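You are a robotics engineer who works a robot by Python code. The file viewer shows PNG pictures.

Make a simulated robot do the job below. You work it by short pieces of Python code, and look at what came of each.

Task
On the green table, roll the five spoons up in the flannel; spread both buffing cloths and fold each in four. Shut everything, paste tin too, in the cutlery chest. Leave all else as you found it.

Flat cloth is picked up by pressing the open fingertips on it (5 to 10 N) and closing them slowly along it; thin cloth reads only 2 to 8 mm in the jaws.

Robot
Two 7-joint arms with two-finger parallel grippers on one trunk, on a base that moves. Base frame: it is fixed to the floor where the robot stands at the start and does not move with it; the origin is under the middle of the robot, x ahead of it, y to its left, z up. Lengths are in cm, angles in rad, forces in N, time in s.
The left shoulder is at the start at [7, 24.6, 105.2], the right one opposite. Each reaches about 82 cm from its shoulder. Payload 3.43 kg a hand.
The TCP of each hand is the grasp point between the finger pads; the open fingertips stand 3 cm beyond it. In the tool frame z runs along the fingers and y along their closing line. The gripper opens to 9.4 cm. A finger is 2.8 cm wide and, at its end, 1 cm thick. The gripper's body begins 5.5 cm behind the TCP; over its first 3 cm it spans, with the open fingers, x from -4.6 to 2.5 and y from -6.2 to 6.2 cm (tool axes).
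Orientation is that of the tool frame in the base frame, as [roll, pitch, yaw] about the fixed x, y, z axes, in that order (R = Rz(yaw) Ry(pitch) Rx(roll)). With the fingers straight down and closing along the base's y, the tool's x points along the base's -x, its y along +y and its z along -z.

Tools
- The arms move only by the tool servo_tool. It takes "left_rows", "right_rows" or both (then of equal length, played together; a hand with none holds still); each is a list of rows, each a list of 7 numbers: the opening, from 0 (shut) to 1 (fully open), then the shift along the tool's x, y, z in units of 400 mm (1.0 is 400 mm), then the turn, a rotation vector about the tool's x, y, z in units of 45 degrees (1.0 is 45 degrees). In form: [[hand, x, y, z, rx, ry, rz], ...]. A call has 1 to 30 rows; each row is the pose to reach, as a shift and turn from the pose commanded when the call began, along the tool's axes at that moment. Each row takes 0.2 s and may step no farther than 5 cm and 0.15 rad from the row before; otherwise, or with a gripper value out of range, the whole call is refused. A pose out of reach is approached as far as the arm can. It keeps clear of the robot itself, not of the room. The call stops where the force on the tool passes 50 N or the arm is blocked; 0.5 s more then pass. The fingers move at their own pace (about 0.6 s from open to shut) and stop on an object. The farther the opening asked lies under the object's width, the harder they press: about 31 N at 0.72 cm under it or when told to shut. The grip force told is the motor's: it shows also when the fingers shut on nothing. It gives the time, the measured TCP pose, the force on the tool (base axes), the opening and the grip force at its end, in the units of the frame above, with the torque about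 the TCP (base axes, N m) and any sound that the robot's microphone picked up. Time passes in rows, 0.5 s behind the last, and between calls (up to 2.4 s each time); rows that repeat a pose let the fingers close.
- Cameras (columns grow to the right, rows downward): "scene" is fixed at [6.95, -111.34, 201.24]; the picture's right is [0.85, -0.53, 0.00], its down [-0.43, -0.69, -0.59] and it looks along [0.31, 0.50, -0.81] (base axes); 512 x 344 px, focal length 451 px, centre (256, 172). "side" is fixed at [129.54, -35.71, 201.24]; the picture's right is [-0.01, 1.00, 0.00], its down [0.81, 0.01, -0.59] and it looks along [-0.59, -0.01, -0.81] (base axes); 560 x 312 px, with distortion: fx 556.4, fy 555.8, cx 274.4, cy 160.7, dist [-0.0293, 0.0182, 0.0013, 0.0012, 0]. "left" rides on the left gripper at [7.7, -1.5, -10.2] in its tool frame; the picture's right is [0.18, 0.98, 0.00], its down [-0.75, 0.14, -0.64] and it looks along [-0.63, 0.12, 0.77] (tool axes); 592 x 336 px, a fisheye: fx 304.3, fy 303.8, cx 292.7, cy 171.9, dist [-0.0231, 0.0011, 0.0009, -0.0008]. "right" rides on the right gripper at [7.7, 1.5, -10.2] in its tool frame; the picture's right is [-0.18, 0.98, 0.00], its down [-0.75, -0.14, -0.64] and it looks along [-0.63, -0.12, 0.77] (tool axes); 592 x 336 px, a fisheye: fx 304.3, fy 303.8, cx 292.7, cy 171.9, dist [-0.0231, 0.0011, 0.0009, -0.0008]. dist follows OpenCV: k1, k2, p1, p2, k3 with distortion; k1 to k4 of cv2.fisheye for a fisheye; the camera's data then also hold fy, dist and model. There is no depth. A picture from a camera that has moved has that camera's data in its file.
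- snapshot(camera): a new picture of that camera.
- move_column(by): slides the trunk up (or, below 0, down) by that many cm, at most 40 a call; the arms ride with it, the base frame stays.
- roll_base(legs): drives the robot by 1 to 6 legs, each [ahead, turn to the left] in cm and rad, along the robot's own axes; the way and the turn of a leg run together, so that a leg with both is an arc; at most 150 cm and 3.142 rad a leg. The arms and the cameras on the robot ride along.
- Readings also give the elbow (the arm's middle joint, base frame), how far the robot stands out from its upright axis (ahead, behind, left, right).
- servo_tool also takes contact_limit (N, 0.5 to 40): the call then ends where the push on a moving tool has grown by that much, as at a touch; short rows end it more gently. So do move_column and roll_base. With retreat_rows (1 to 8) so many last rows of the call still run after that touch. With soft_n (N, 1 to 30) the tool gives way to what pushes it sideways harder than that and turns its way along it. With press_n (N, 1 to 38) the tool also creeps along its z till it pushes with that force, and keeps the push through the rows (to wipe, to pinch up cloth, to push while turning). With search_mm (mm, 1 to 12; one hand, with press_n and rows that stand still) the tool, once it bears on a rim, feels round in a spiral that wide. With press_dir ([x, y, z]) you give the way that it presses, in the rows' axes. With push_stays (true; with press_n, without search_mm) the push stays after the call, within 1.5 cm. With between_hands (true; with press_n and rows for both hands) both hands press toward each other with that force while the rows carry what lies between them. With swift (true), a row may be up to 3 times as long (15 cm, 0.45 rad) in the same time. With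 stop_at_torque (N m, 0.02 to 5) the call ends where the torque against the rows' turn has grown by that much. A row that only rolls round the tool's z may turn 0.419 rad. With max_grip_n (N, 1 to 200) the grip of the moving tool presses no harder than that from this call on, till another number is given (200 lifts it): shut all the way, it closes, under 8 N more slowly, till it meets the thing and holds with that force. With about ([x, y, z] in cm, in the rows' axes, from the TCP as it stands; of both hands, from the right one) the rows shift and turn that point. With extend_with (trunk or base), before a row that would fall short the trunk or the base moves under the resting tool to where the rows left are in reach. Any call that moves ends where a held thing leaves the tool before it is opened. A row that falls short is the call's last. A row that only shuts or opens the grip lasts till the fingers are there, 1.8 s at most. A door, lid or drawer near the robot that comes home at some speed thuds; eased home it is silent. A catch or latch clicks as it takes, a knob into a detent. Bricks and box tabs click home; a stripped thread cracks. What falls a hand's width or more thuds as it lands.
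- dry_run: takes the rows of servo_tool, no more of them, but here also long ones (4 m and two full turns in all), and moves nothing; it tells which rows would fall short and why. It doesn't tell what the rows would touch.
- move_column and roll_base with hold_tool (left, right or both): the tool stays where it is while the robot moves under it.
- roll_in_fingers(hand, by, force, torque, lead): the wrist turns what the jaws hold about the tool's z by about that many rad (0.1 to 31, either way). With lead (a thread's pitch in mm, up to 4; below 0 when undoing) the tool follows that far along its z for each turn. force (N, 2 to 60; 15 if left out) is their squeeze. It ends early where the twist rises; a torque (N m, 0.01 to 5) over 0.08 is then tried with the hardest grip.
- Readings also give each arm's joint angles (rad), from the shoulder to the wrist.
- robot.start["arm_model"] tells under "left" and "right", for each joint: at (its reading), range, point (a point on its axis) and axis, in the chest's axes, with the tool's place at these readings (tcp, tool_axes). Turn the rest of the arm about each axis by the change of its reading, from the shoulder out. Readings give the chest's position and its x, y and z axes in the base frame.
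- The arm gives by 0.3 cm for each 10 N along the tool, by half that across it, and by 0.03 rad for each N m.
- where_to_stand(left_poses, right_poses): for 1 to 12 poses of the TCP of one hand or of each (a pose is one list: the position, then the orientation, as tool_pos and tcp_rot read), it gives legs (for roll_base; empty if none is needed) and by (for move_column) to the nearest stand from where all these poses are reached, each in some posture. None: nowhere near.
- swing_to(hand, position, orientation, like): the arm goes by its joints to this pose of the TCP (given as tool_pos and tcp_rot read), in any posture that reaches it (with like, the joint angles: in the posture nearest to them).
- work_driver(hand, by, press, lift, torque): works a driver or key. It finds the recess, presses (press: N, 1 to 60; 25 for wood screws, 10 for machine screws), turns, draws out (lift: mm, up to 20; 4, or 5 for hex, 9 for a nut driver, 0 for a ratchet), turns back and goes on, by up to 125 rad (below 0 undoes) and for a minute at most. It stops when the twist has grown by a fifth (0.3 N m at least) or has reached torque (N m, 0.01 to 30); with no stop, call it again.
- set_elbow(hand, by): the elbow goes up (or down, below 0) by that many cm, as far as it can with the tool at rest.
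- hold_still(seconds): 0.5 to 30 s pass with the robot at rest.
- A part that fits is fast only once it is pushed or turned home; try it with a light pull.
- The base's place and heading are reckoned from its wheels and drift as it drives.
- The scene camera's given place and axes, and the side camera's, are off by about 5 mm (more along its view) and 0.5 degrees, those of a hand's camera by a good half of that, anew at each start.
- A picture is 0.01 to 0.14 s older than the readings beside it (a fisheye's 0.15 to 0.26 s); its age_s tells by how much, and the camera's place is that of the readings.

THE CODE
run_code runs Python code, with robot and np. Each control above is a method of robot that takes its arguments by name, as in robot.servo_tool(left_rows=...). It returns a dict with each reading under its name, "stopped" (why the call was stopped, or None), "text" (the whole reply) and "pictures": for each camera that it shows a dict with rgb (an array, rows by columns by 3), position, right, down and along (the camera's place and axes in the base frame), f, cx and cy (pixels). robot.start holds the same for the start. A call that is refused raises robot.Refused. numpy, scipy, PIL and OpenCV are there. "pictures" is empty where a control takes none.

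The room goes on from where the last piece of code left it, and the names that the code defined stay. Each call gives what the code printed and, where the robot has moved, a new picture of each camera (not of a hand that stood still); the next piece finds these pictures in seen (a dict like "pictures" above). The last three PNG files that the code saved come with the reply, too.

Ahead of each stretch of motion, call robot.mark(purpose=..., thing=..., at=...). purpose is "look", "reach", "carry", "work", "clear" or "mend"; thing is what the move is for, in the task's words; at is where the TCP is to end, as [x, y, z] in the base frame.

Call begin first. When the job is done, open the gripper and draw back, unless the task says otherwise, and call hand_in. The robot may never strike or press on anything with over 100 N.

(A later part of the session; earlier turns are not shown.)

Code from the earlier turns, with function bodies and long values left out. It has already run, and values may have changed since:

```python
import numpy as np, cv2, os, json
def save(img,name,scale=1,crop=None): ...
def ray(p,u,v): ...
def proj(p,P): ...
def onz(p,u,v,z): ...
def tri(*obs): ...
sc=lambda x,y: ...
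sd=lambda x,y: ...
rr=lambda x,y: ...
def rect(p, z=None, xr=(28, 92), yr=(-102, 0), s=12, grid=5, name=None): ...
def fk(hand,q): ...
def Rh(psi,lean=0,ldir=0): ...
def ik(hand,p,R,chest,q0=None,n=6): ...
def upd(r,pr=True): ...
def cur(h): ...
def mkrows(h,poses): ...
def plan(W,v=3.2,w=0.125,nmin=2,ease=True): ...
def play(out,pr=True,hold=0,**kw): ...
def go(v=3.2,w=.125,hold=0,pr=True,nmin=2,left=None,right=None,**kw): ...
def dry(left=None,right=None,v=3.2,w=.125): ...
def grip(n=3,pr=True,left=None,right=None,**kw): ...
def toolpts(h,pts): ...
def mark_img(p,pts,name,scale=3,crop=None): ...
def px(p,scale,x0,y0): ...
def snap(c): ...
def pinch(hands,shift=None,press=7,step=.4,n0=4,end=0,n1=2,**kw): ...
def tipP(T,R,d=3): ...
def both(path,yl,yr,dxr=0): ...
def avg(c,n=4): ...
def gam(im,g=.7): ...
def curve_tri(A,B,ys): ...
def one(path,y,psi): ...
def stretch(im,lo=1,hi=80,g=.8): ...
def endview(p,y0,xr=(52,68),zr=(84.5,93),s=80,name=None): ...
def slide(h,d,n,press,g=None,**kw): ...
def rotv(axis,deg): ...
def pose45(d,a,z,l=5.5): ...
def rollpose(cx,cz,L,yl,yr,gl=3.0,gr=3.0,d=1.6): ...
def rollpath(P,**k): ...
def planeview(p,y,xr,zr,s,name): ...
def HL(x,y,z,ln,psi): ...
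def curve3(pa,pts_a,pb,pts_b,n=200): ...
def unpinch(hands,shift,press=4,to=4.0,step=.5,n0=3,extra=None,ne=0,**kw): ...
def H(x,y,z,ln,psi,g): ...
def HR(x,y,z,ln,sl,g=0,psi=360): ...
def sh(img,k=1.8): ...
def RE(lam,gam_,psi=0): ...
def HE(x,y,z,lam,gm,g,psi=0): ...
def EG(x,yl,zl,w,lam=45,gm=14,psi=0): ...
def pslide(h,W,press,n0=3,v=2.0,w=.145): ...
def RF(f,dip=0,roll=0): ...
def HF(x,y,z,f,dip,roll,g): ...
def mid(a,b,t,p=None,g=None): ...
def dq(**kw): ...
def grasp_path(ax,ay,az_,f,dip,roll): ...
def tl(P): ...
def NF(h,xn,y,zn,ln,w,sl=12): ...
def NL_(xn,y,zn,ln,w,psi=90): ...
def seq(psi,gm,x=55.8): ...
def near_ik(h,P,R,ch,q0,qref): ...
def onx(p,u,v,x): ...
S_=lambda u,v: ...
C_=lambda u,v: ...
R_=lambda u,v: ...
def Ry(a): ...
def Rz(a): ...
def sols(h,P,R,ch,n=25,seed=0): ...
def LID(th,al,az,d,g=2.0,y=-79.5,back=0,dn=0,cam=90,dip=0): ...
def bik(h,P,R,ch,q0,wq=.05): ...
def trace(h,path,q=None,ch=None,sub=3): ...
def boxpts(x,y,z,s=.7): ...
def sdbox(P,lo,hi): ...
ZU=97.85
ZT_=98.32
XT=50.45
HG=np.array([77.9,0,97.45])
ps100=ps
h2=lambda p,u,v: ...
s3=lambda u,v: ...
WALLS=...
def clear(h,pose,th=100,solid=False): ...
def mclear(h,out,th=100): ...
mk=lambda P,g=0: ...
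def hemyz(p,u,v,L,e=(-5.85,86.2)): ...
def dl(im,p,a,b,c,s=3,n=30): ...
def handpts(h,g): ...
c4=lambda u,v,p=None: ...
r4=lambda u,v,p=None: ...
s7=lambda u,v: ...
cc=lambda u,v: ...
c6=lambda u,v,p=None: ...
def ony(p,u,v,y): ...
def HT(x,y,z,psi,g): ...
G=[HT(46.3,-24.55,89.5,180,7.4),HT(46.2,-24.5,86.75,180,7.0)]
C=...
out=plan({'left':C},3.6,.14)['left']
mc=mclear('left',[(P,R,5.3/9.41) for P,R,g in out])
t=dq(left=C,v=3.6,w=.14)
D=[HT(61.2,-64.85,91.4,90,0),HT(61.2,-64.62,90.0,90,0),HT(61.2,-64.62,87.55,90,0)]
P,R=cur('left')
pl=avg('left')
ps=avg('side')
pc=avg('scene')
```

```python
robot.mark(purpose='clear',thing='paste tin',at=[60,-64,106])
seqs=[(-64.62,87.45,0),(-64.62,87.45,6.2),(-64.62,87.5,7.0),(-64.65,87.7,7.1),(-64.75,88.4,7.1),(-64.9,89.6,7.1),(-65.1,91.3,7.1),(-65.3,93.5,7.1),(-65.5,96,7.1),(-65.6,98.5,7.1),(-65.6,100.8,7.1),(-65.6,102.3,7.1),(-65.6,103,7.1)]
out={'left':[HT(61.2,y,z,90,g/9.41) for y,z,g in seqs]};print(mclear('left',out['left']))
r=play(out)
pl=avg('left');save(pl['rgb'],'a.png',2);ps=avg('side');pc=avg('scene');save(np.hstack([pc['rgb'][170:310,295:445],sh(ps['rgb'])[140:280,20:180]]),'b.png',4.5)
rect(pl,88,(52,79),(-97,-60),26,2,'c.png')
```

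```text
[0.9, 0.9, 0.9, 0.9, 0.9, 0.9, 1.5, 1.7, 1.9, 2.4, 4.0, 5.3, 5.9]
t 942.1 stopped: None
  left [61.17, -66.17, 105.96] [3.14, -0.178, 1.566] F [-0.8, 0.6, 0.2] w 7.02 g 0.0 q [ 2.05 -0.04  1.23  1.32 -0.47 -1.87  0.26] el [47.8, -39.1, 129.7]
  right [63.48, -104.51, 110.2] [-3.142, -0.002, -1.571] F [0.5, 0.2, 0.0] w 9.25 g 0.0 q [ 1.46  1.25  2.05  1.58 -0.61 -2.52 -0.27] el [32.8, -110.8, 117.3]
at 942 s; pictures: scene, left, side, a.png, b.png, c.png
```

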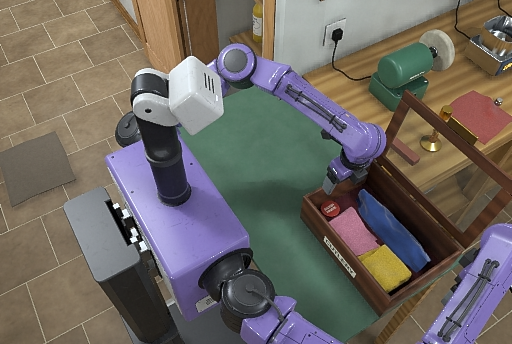

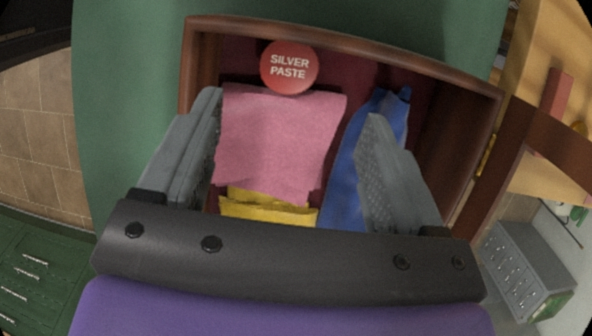

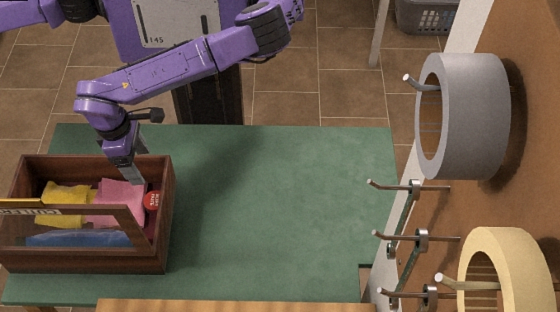

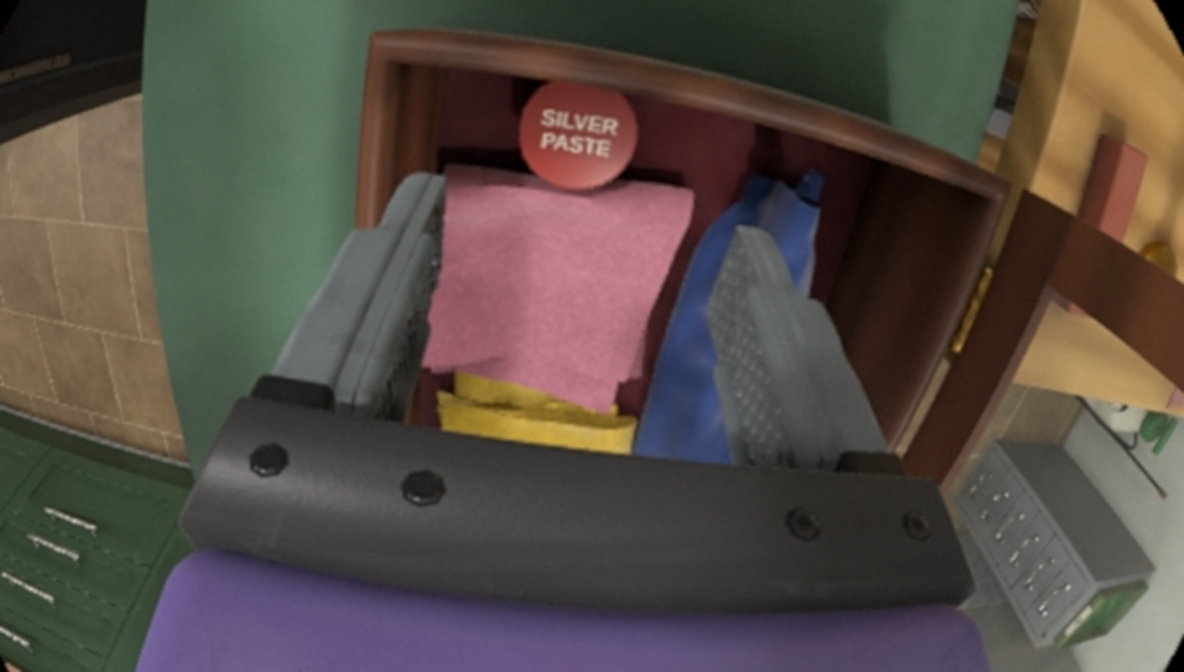

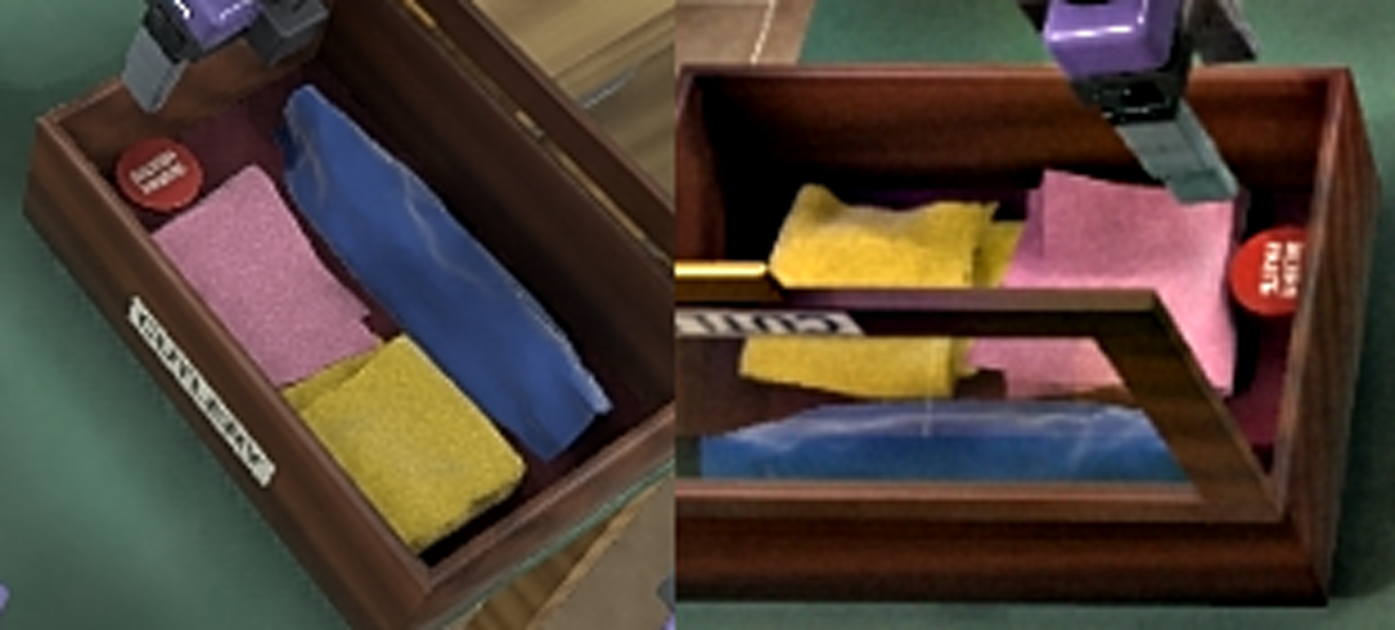

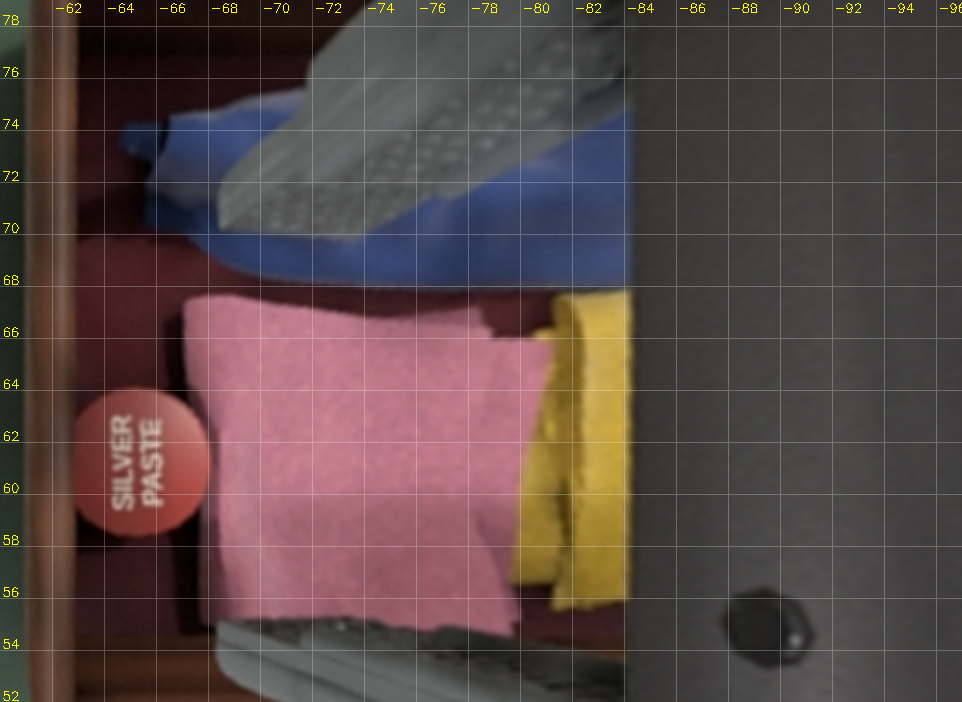

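```python
sS=lambda u,v:(ps,20+(u-675)/4.5-.39,140+v/4.5-.39)
sC=lambda u,v:(pc,295+u/4.5-.39,170+v/4.5-.39)
print('yellow near fold corner',[onx(*sS(810,186),a).round(1) for a in(55,55.6,56.2)])
print('yellow near edge mid',[onx(*sS(900,203),a).round(1) for a in(55.4,56)])
print('yellow far fold corner',tri(sS(742,372),sC(523,465)))
print('pink near end',[onx(*sS(1047,171),a).round(1) for a in(54.4,55)],tri(sS(1047,171),h2(pl,424,365)))
print('roll left end',tri(sC(308,85),h2(pl,783,183)))
# lid angle from its left top corner and the tab
for th in(97,98,99,100):
    pts=[HG+Ry(th)@(np.array(a)-HG) for a in[(53.1,-61.3,97.45),(XT,-74.9,ZU),(XT,-82.7,ZU)]]
    print(th,proj(ps,pts).round(1).tolist(),proj(pc,pts).round(1).tolist())
save(sh(ps['rgb']),'a.png',8,(0,180,140,260));save(sh(pc['rgb']),'b.png',8,(395,80,500,160))
print(proj(ps100,[HG+Ry(100)@(np.array([XT,-74.9,ZU])-HG)]))
```

```text
yellow near fold corner [array([ 55. , -91.8,  88.8]), array([ 55.6, -91.3,  89.7]), array([ 56.2, -90.9,  90.6])]
yellow near edge mid [array([ 55.4, -87. ,  87.8]), array([ 56. , -86.6,  88.7])]
yellow far fold corner (array([ 66.97, -92.03,  89.5 ]), [0.02, 0.02])
pink near end [array([ 54.4, -78.7,  89.6]), array([ 55. , -78.3,  90.5])] (array([ 55.01, -78.25,  90.33]), [0.17, 0.17])
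roll left end (array([ 71.52, -65.35,  91.36]), [0.84, 0.84])
97 [[125.8, 201.1], [39.2, 195.4], [-7.7, 194.8]] [[402.5, 92.9], [448.8, 119.2], [475.1, 141.5]]
98 [[125.4, 203.5], [38.5, 198.1], [-8.5, 197.5]] [[403.8, 92.4], [450.2, 118.6], [476.4, 140.8]]
99 [[125.1, 205.9], [37.9, 200.8], [-9.2, 200.2]] [[405.0, 92.0], [451.6, 118.0], [477.8, 140.1]]
100 [[124.7, 208.3], [37.4, 203.6], [-9.9, 203.0]] [[406.2, 91.6], [452.9, 117.5], [479.1, 139.5]]
[[ 37.36891627 203.59127317]]
at 942 s; pictures: a.png, b.png
```

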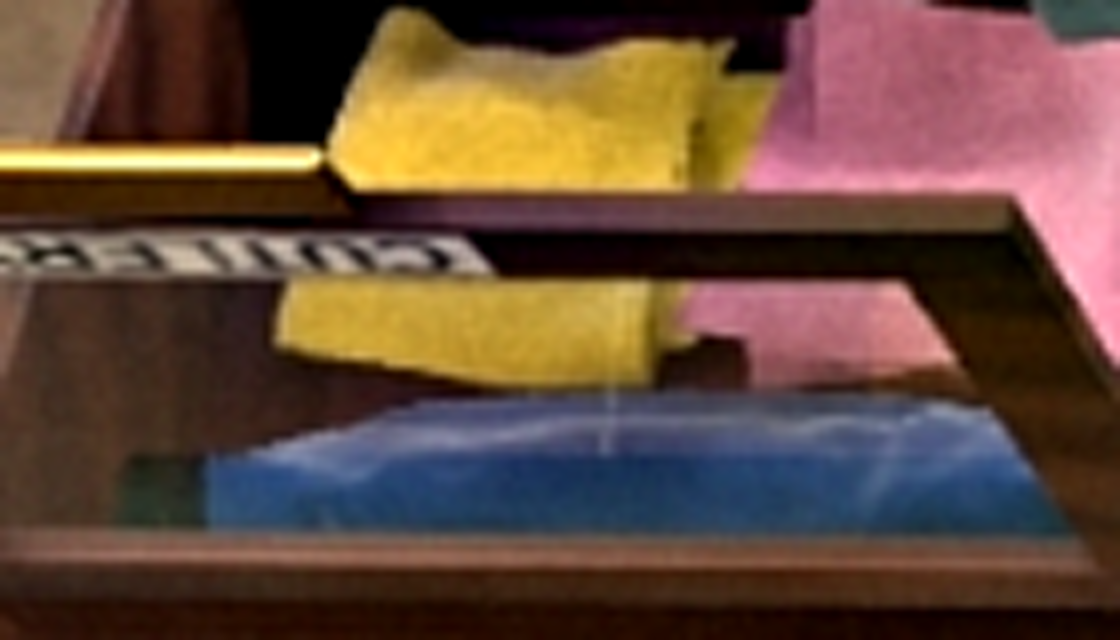

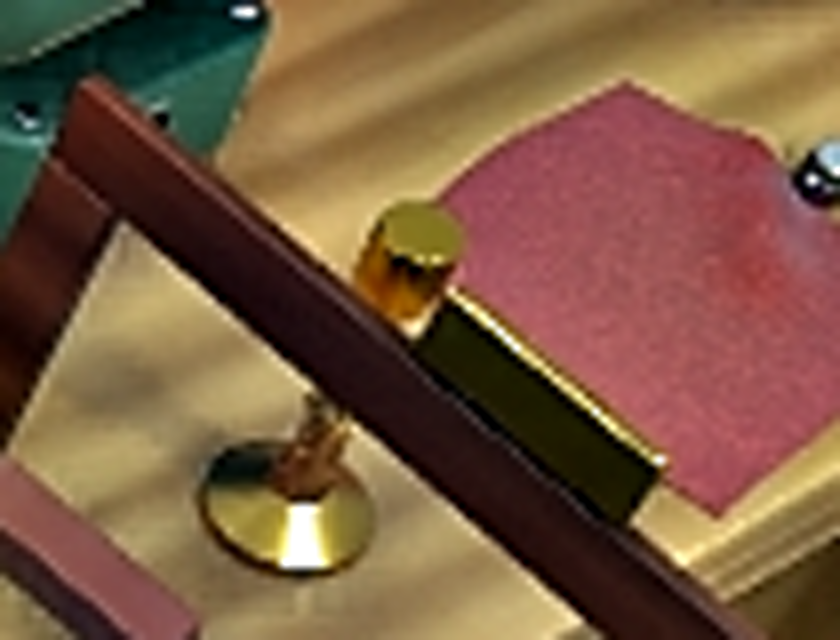

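```python
A1=LID(99,60,4,1.6,3.0,back=4.2,dn=.8)
Rw=[H(64,-102,113,-3,258,8),H(67.5,-93,122.5,-11,205,6),H(74.5,-82.5,128.5,-22,135,4),A1]
Lw=[HT(60.7,-62,104,90,7.3),H(59,-54,105,0,90,8),H(57,-45,105,0,90,9),H(56,-41,104.5,0,90,9.3)]
out=plan({'left':Lw,'right':Rw},3.8,.14)
for h in out: print(h,len(out[h]),mclear(h,out[h],99))
print([round(float(np.linalg.norm(a[0]-b[0])),0) for a,b in zip(out['left'],out['right'])])
t=dq(left=Lw,right=Rw,v=3.8,w=.14);print(t)
INS=[LID(99,60,4,1.6,3.0,dn=.8)]
CL=[LID(96,59,6,1.62,2.2,dn=.3)]+[LID(*a) for a in[(90,57,10,1.65),(80,52,19,1.7),(70,47,29,1.75),(60,42,39,1.8),(50,36,48,1.85),(40,30,56,1.9),(30,22,61,1.95),(20,15,63,2.0),(12,9,62,2.0),(4,3,61,2.0)]]
print(dq(right=Rw+INS+CL))
if 'every row is in reach' in t and min(mclear('right',out['right'],99))>2:
    robot.mark(purpose='reach',thing='lid of the cutlery chest',at=[float(a) for a in INS[0][0]])
    r=go(left=Lw,right=Rw,v=3.8,w=.14,max_grip_n=200)
    pr_=avg('right');save(pr_['rgb'],'a.png',2);pl=avg('left');save(pl['rgb'],'b.png',2)
```

```text
left 25 [6.1, 6.4, 6.5, 6.8, 7.1, 7.6, 8.2, 8.8, 9.4, 10.1, 10.9, 11.7, 12.5, 13.3, 14.2, 15.0, 15.7, 16.5, 17.2, 17.8, 18.5, 19.0, 19.6, 20.0, 20.2]
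right 25 [11.5, 11.4, 11.2, 11.1, 11.3, 11.7, 11.5, 11.4, 11.4, 11.4, 11.4, 11.4, 11.1, 10.2, 9.4, 8.7, 8.1, 7.5, 6.9, 6.3, 5.7, 5.0, 4.2, 3.5, 3.2]
[39.0, 40.0, 41.0, 42.0, 42.0, 42.0, 43.0, 43.0, 43.0, 44.0, 44.0, 45.0, 45.0, 45.0, 46.0, 46.0, 47.0, 47.0, 47.0, 48.0, 48.0, 49.0, 49.0, 49.0, 49.0]
every row is in reach
every row is in reach
t 947.9 stopped: None
  left [55.97, -40.97, 107.43] [-3.14, 0.005, 1.571] F [-0.1, -0.3, 0.6] w 9.06 g 0.0 q [ 2.19  0.97  1.18  2.12 -0.63 -1.83  0.09] el [37.9, -12.6, 127.2]
  right [79.38, -78.69, 129.66] [2.618, -0.063, 1.602] F [1.3, 0.6, 0.8] w 3.04 g 0.1 q [ 2.26  0.48  1.28  1.08 -0.75 -1.7   2.64] el [42.5, -95.2, 133.9]
at 948 s; pictures: scene, right, left, side, a.png, b.png
```

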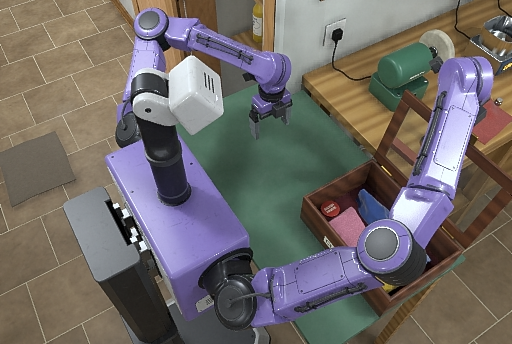

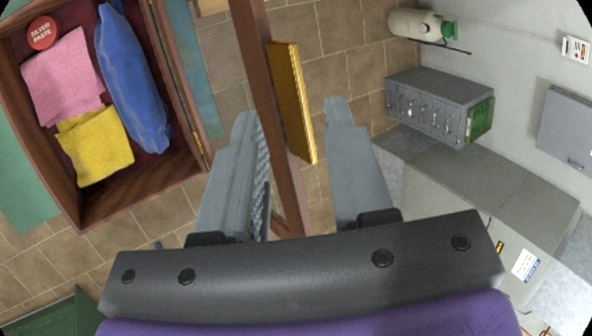

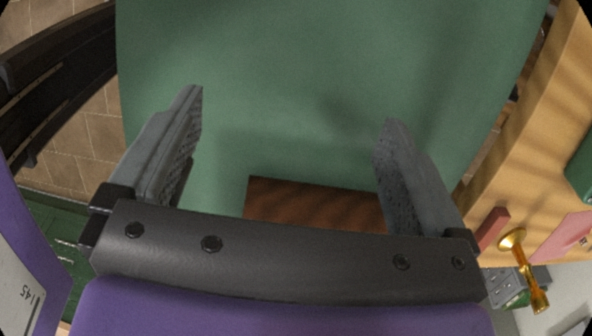

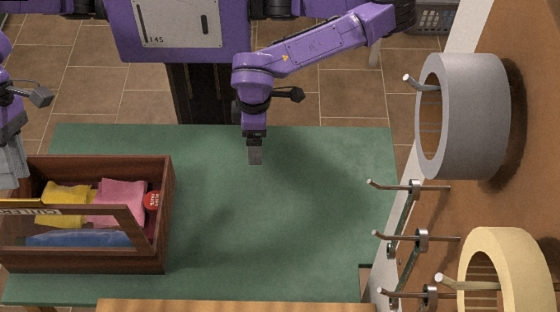

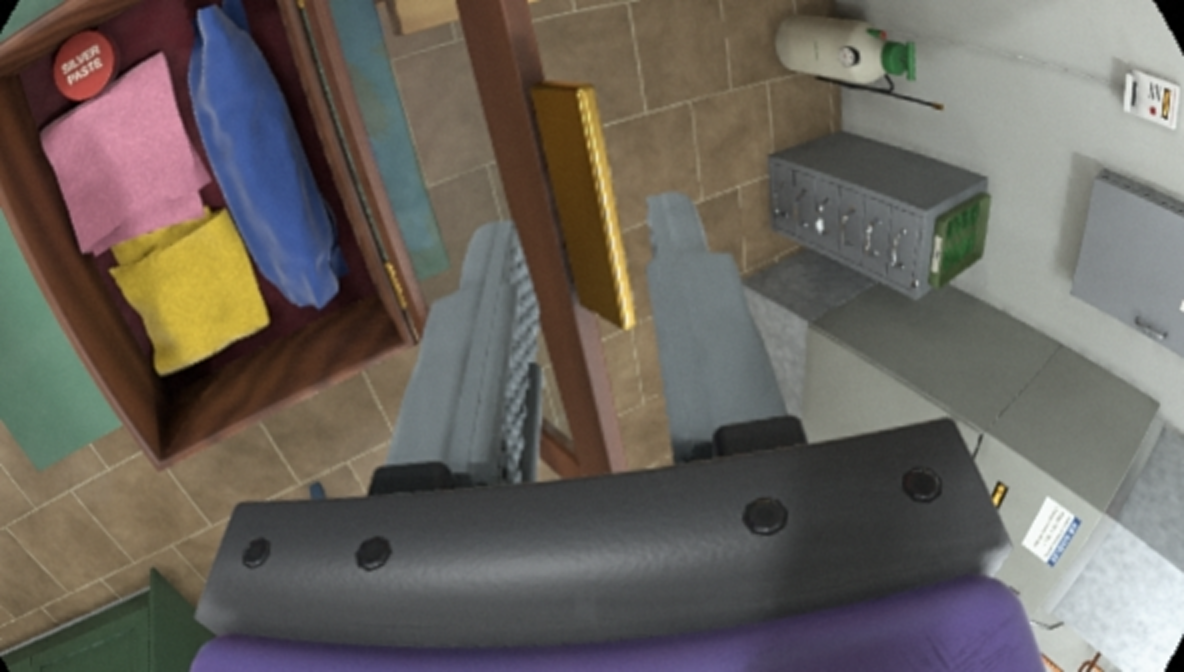

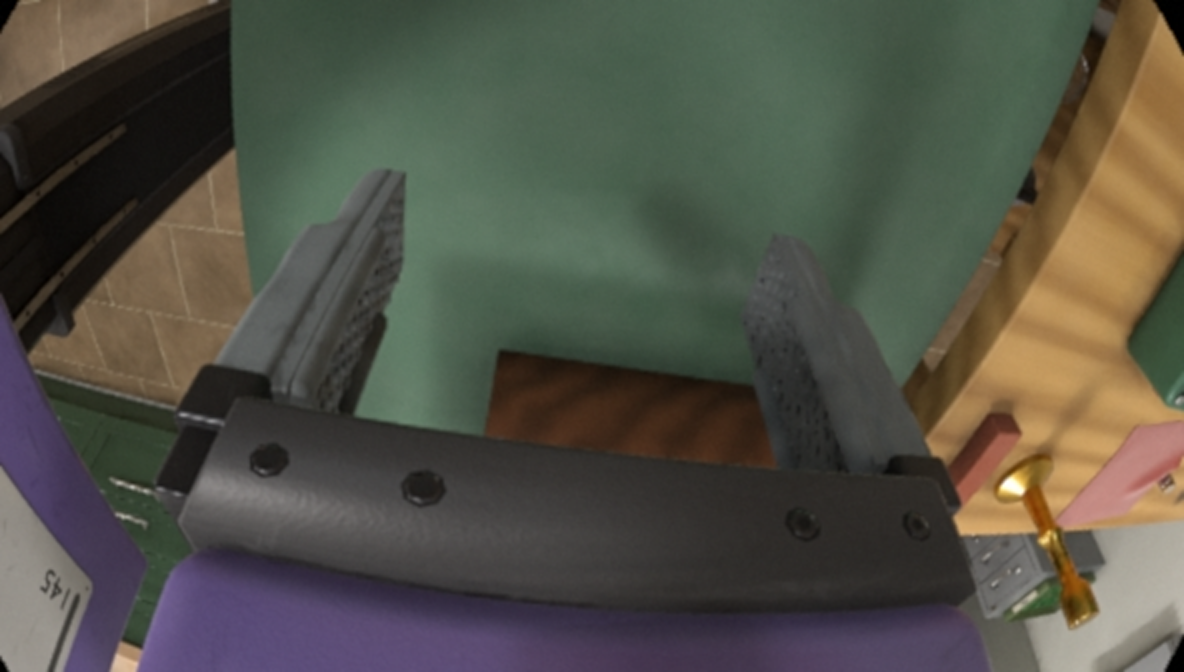

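```python
pts=[HG+Ry(99)@(np.array(a)-HG) for a in[(XT,-74.9,ZT_),(XT,-82.7,ZT_),(53.1,-74.9,ZU),(53.1,-82.7,ZU)]]
uv=proj(pr_,pts)*2+.5;obs=np.array([(592,86),(634,325),(533,87),(579,302)]);print(uv.round(0),obs)
err=np.abs(uv-obs).max();print(err)
save(sh(pr_['rgb']),'c.png',5,(0,0,220,230))
t=dq(right=INS+CL);print(t)
if err<14 and 'every row is in reach' in t:
    r=go(right=INS,v=1.2,contact_limit=5)
    if not r['stopped']:
        robot.mark(purpose='work',thing='lid of the cutlery chest',at=[float(a) for a in LID(0,0,60,2.0)[0]])
        r=go(right=CL[:3],v=1.4,w=.08)
    pr_=avg('right');save(pr_['rgb'],'a.png',2)
```

```text
[[585.  81.]
 [629. 311.]
 [521.  83.]
 [571. 293.]] [[592  86]
 [634 325]
 [533  87]
 [579 302]]
14.084972893632766
every row is in reach
at 948 s; pictures: scene, side, c.png
```

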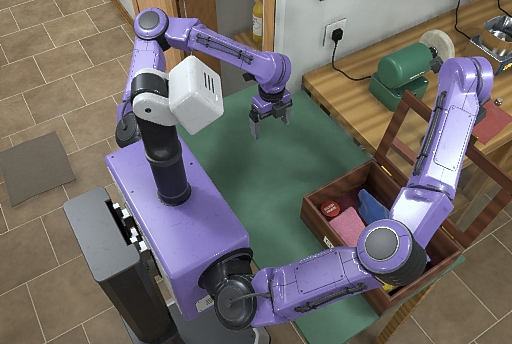

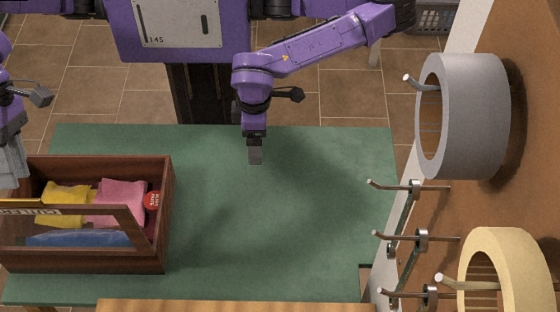

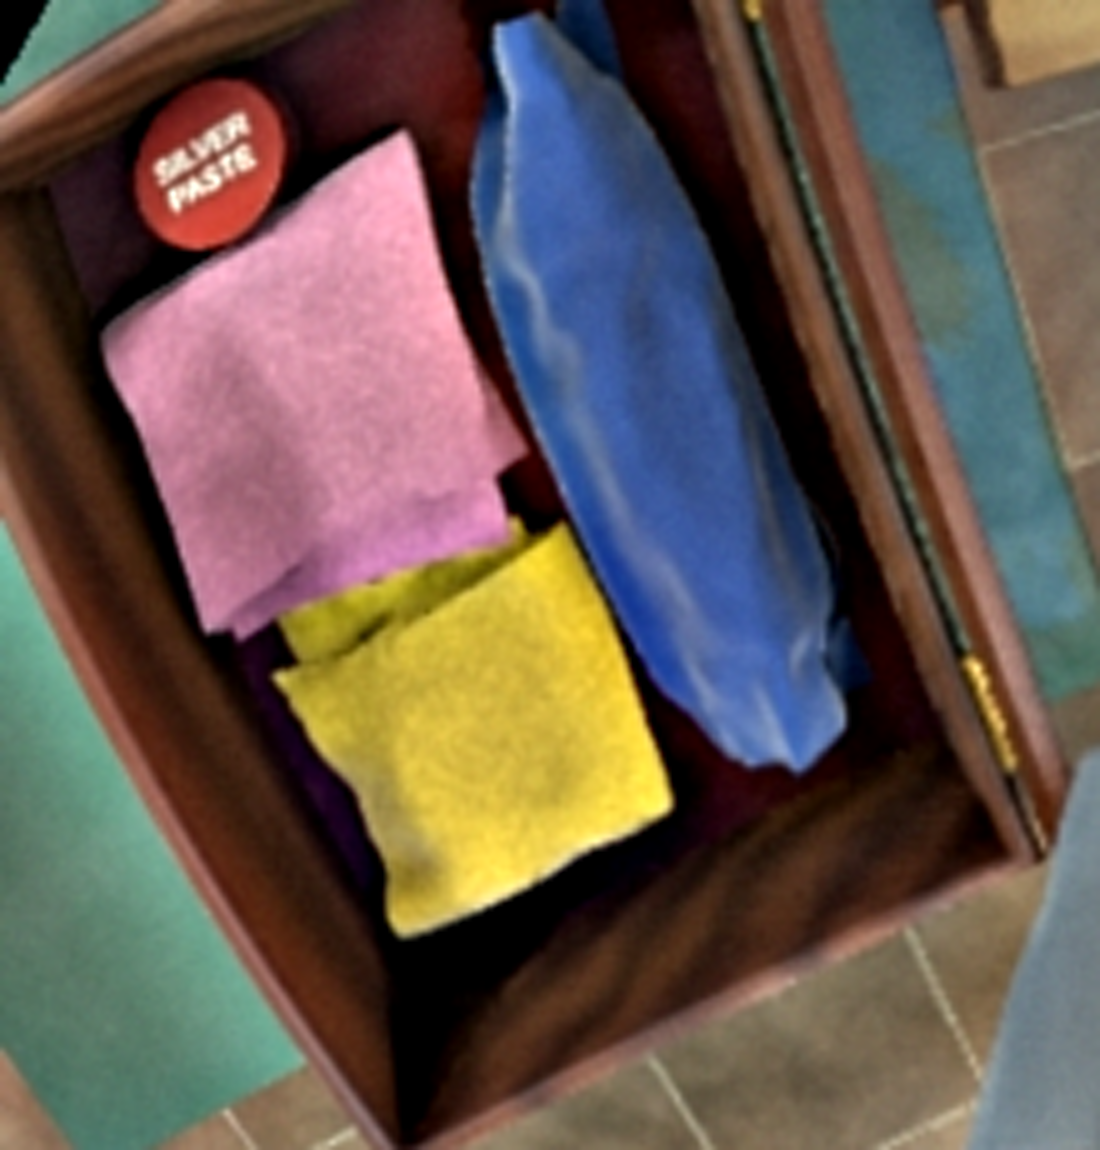

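```python
INS=[LID(99,60,4,1.6,3.0,dn=.65)]
r=go(right=INS,v=1.2,contact_limit=5)
if not r['stopped']:
    robot.mark(purpose='work',thing='lid of the cutlery chest',at=[float(a) for a in LID(0,0,60,2.0)[0]])
    r=go(right=CL[:3],v=1.4,w=.08)
pr_=avg('right');save(pr_['rgb'],'a.png',2)
print(dq(right=CL[3:],v=2,w=.1))
```

```text
t 950.1 stopped: None
  left [56.0, -40.97, 107.42] [-3.14, 0.005, 1.571] F [-0.4, -0.4, 0.3] w 9.06 g 0.1 q [ 2.19  0.97  1.18  2.12 -0.63 -1.83  0.09] el [37.8, -12.6, 127.2]
  right [81.58, -78.28, 126.02] [2.618, -0.063, 1.602] F [1.1, 0.9, 1.0] w 3.04 g 0.1 q [ 2.19  0.46  1.28  1.06 -0.82 -1.62  2.61] el [43.9, -94.7, 132.3]
t 952.2 stopped: None
  left [55.97, -40.98, 107.43] [-3.14, 0.005, 1.571] F [-0.4, -0.5, 0.7] w 9.06 g 0.1 q [ 2.19  0.97  1.18  2.12 -0.63 -1.83  0.09] el [37.9, -12.59, 127.2]
  right [72.54, -79.2, 126.11] [2.445, -0.251, 1.787] F [2.1, 1.5, 1.1] w 2.14 g 0.9 q [ 2.27  0.92  1.35  1.68 -0.92 -1.36  2.61] el [36.8, -105.5, 129.5]
every row is in reach
at 952 s; pictures: scene, right, side, a.png
```

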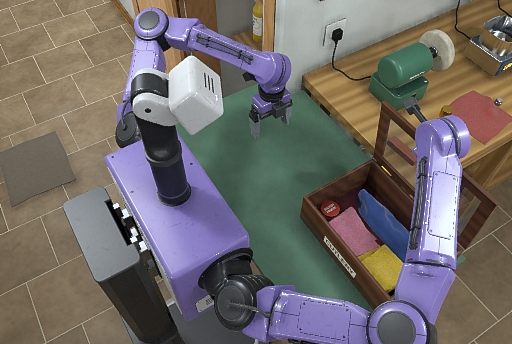

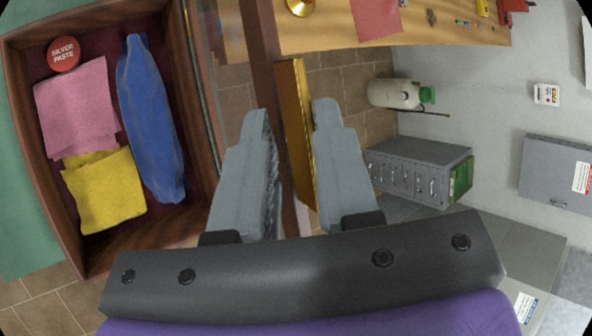

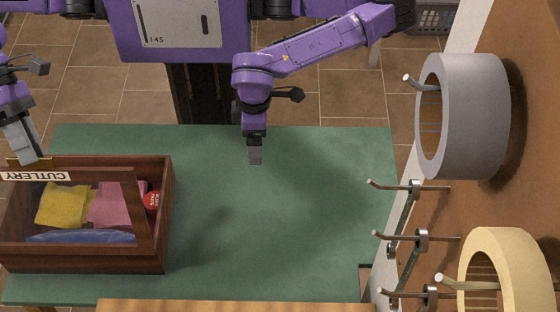

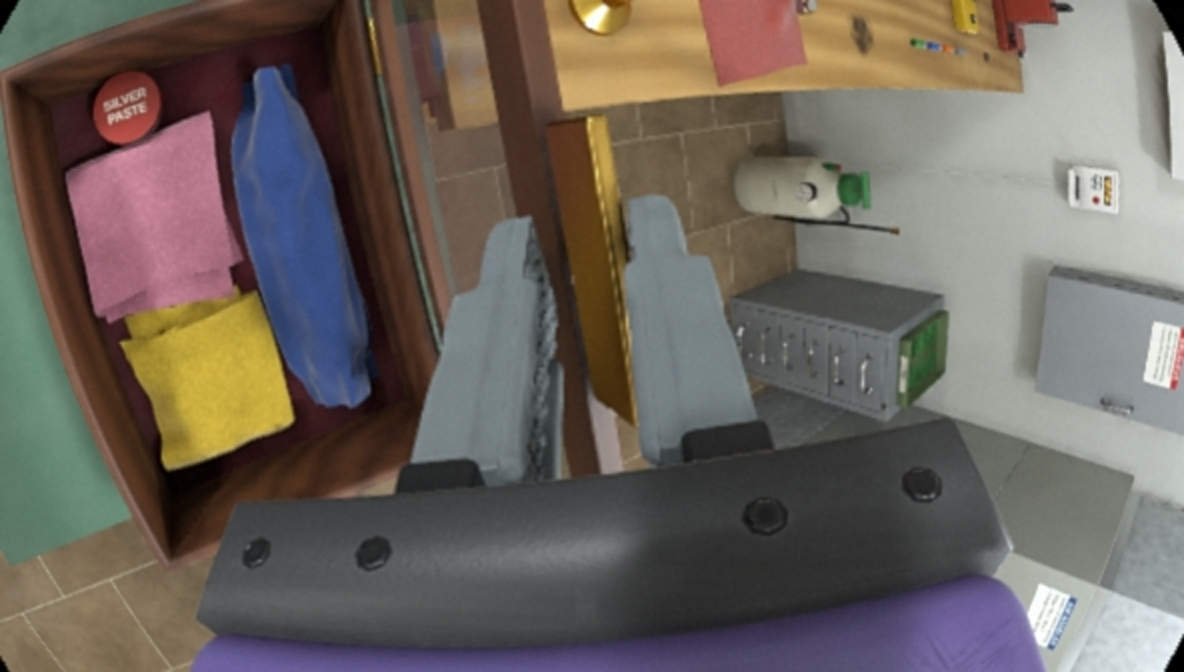

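```python
r=go(right=CL[3:],v=1.9,w=.1)
if not r['stopped']:
    HM=[LID(1.5,1,60,2.0,2.0),LID(0,0,60,2.0,2.1,dn=.1),LID(0,0,60,2.0,2.3,dn=.8)]
    r=go(right=HM,v=.35,contact_limit=9);print([l for l in r['text'].split('\n') if 'sound' in l.lower() or 'heard' in l.lower()])
pr_=avg('right');save(pr_['rgb'],'a.png',2);pl=avg('left');save(pl['rgb'],'b.png',2)
```

```text
t 956.8 stopped: None
  left [55.98, -40.97, 107.43] [-3.14, 0.005, 1.571] F [0.0, -0.5, 0.7] w 9.06 g 0.1 q [ 2.19  0.97  1.18  2.12 -0.63 -1.83  0.09] el [37.8, -12.6, 127.1]
  right [49.78, -81.29, 100.81] [1.597, -0.054, 2.634] F [2.6, 2.4, -1.2] w 2.14 g 0.7 q [ 2.18  2.26  0.52  2.4  -0.41 -0.82  0.21] el [8.5, -107.3, 105.1]
t 959.0 stopped: None
  left [55.97, -40.98, 107.42] [-3.14, 0.005, 1.571] F [-0.2, -0.5, 0.7] w 9.06 g 0.1 q [ 2.19  0.97  1.18  2.12 -0.63 -1.83  0.09] el [37.8, -12.6, 127.1]
  right [49.77, -81.4, 98.21] [1.571, 0.0, 2.618] F [1.9, 2.3, 0.2] w 2.14 g 0.0 q [ 2.24  2.31  0.41  2.34 -0.41 -0.86  0.08] el [8.19, -106.2, 103.5]
[]
at 959 s; pictures: scene, right, side, a.png, b.png
```

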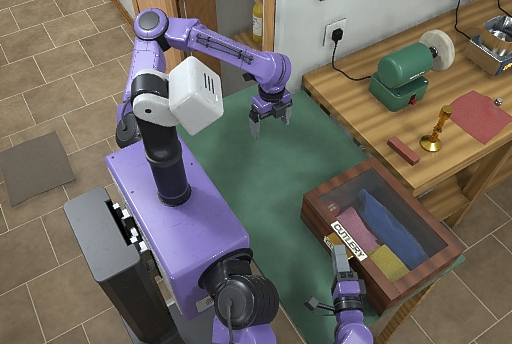

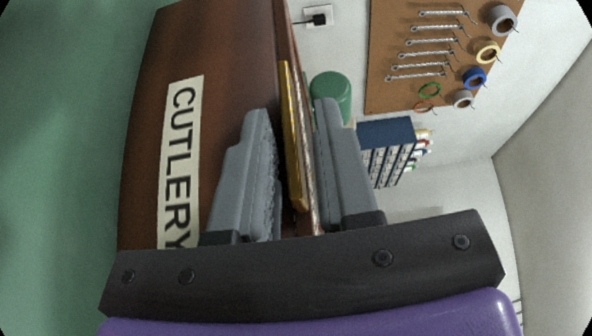

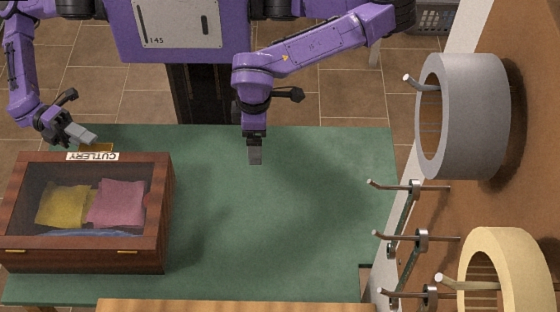

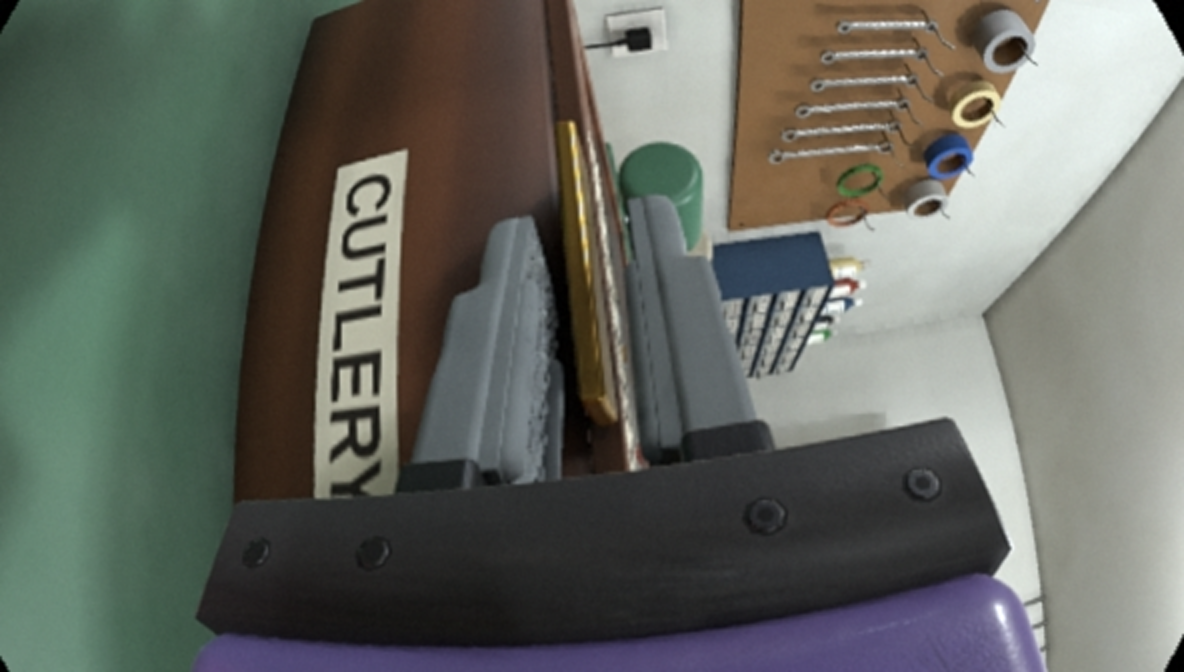

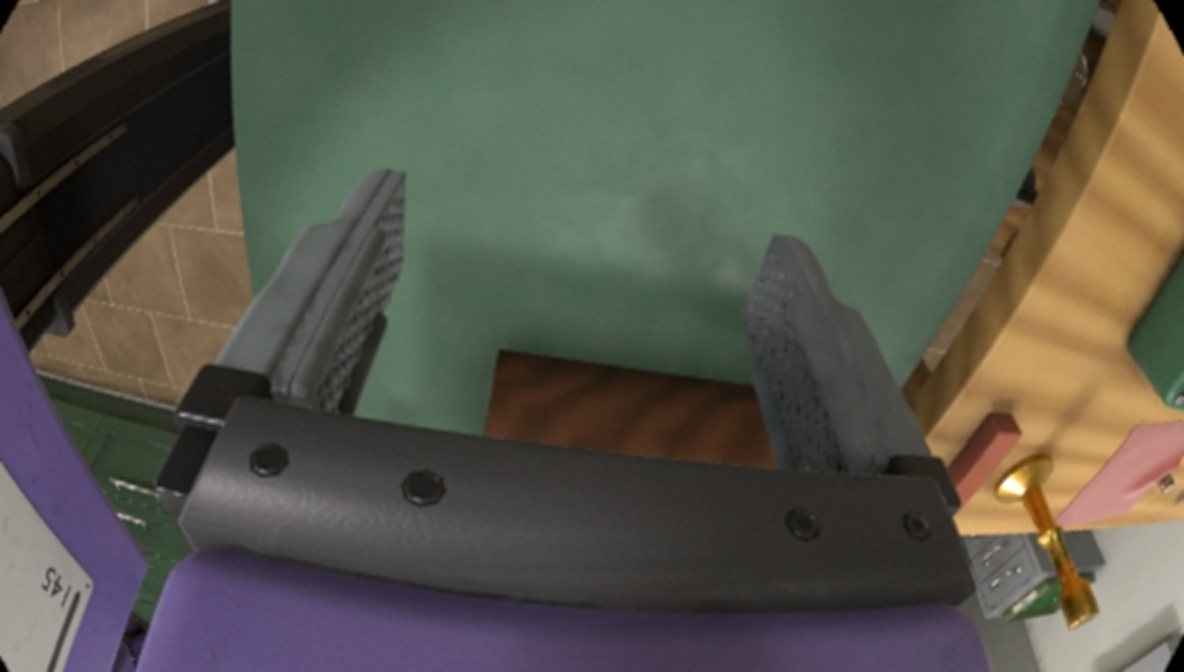

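```python
B=[LID(0,0,60,2.0,3.6,back=4.5,dn=1.55),LID(0,0,60,2.0,7,back=10,dn=2.0),LID(0,0,60,2.0,9.3,back=14.5,dn=0.5)]
out=plan({'right':B},2.2,.1)['right'];print(mclear('right',out,0));t=dq(right=B,v=2.2);print(t,[ (b[0]+3*b[1][:,2]).round(1) for b in B])
if 'every row is in reach' in t:
    robot.mark(purpose='clear',thing='lid of the cutlery chest',at=[float(a) for a in B[-1][0]])
    r=go(right=B,v=2.2)
    pr_=avg('right');ps=avg('side');pc=avg('scene');save(pr_['rgb'],'a.png',2);save(ps['rgb'],'b.png',2);save(pc['rgb'],'c.png',2)
```

```text
[1.0, 1.3, 1.9, 3.7, 5.2, 6.1, 7.0, 7.6, 7.9]
every row is in reach [array([ 49. , -82.7,  98.1]), array([ 46.2, -87.5,  99.4]), array([ 44. , -91.4, 102. ])]
t 961.3 stopped: None
  left [55.97, -40.98, 107.43] [-3.14, 0.003, 1.571] F [-0.6, -0.4, 0.5] w 9.06 g 0.1 q [ 2.19  0.97  1.18  2.12 -0.63 -1.83  0.09] el [37.9, -12.6, 127.2]
  right [42.38, -93.98, 101.98] [1.573, 0.007, 2.62] F [1.9, 2.9, -0.7] w 9.32 g 0.1 q [ 1.7   2.41  1.    2.25  0.13 -1.36  0.04] el [1.6, -105.1, 113.1]
at 961 s; pictures: scene, right, side, a.png, b.png, c.png
```

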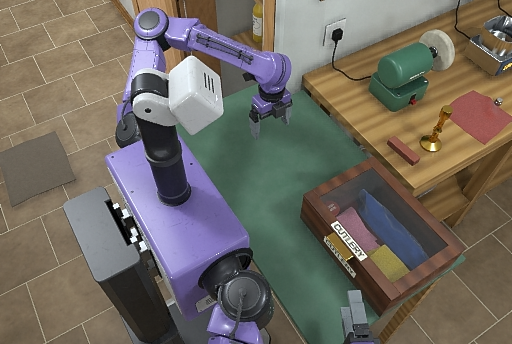

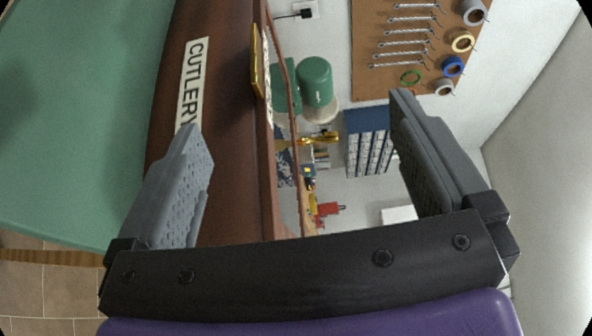

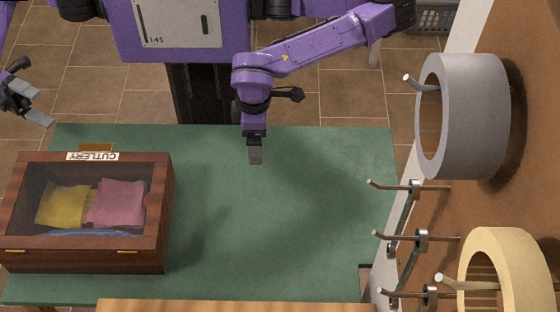

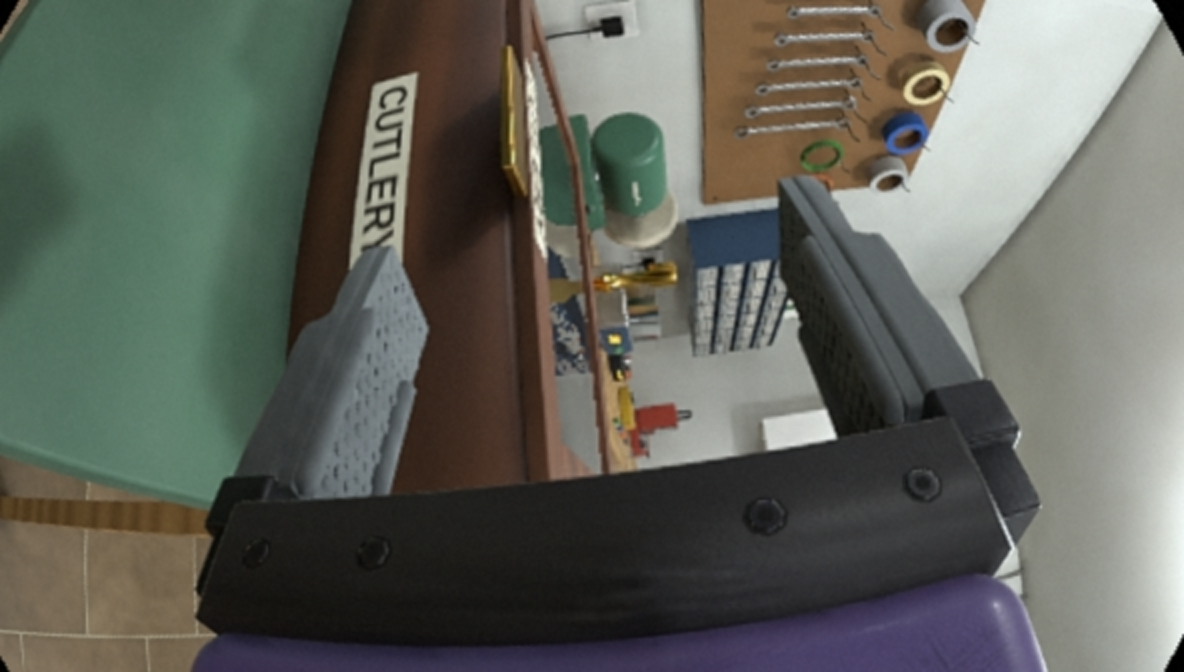

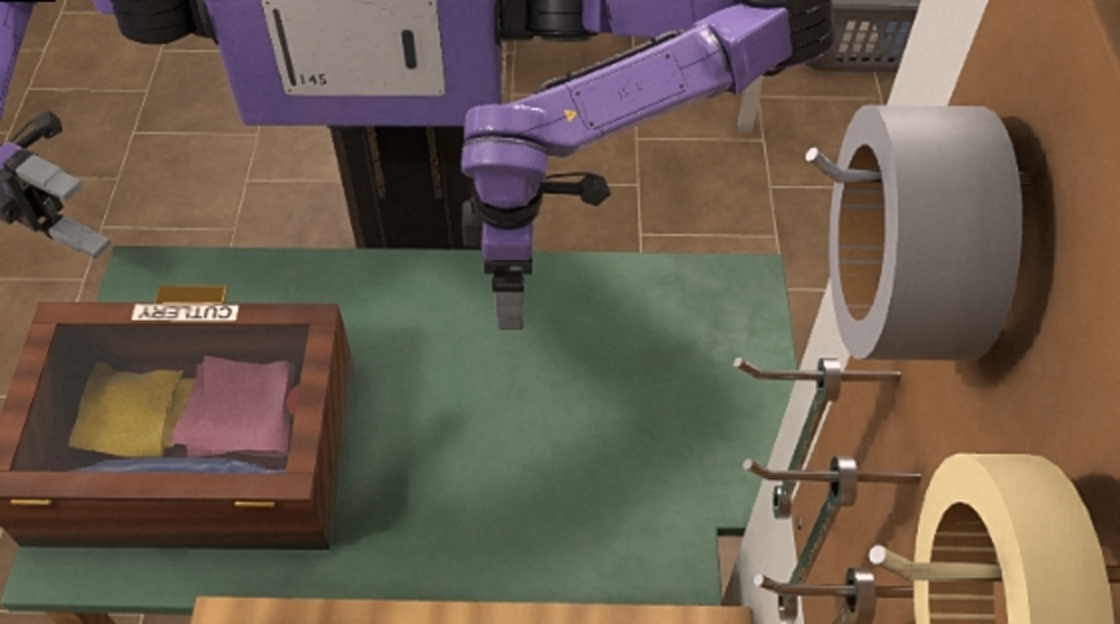

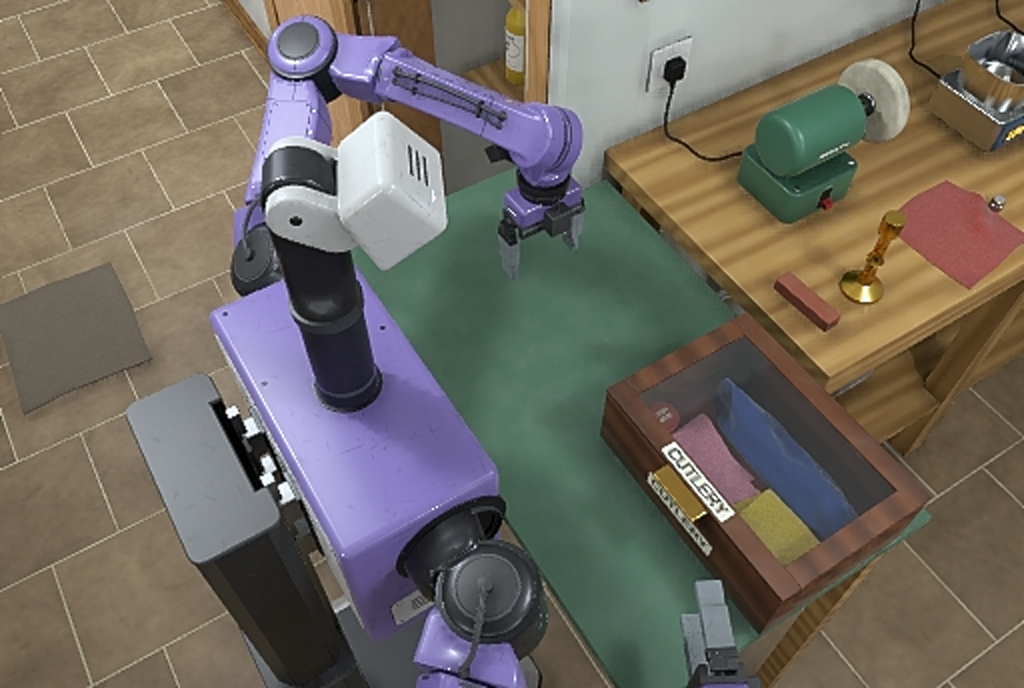

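Request:
hand_in()

```text
Handed in.
```

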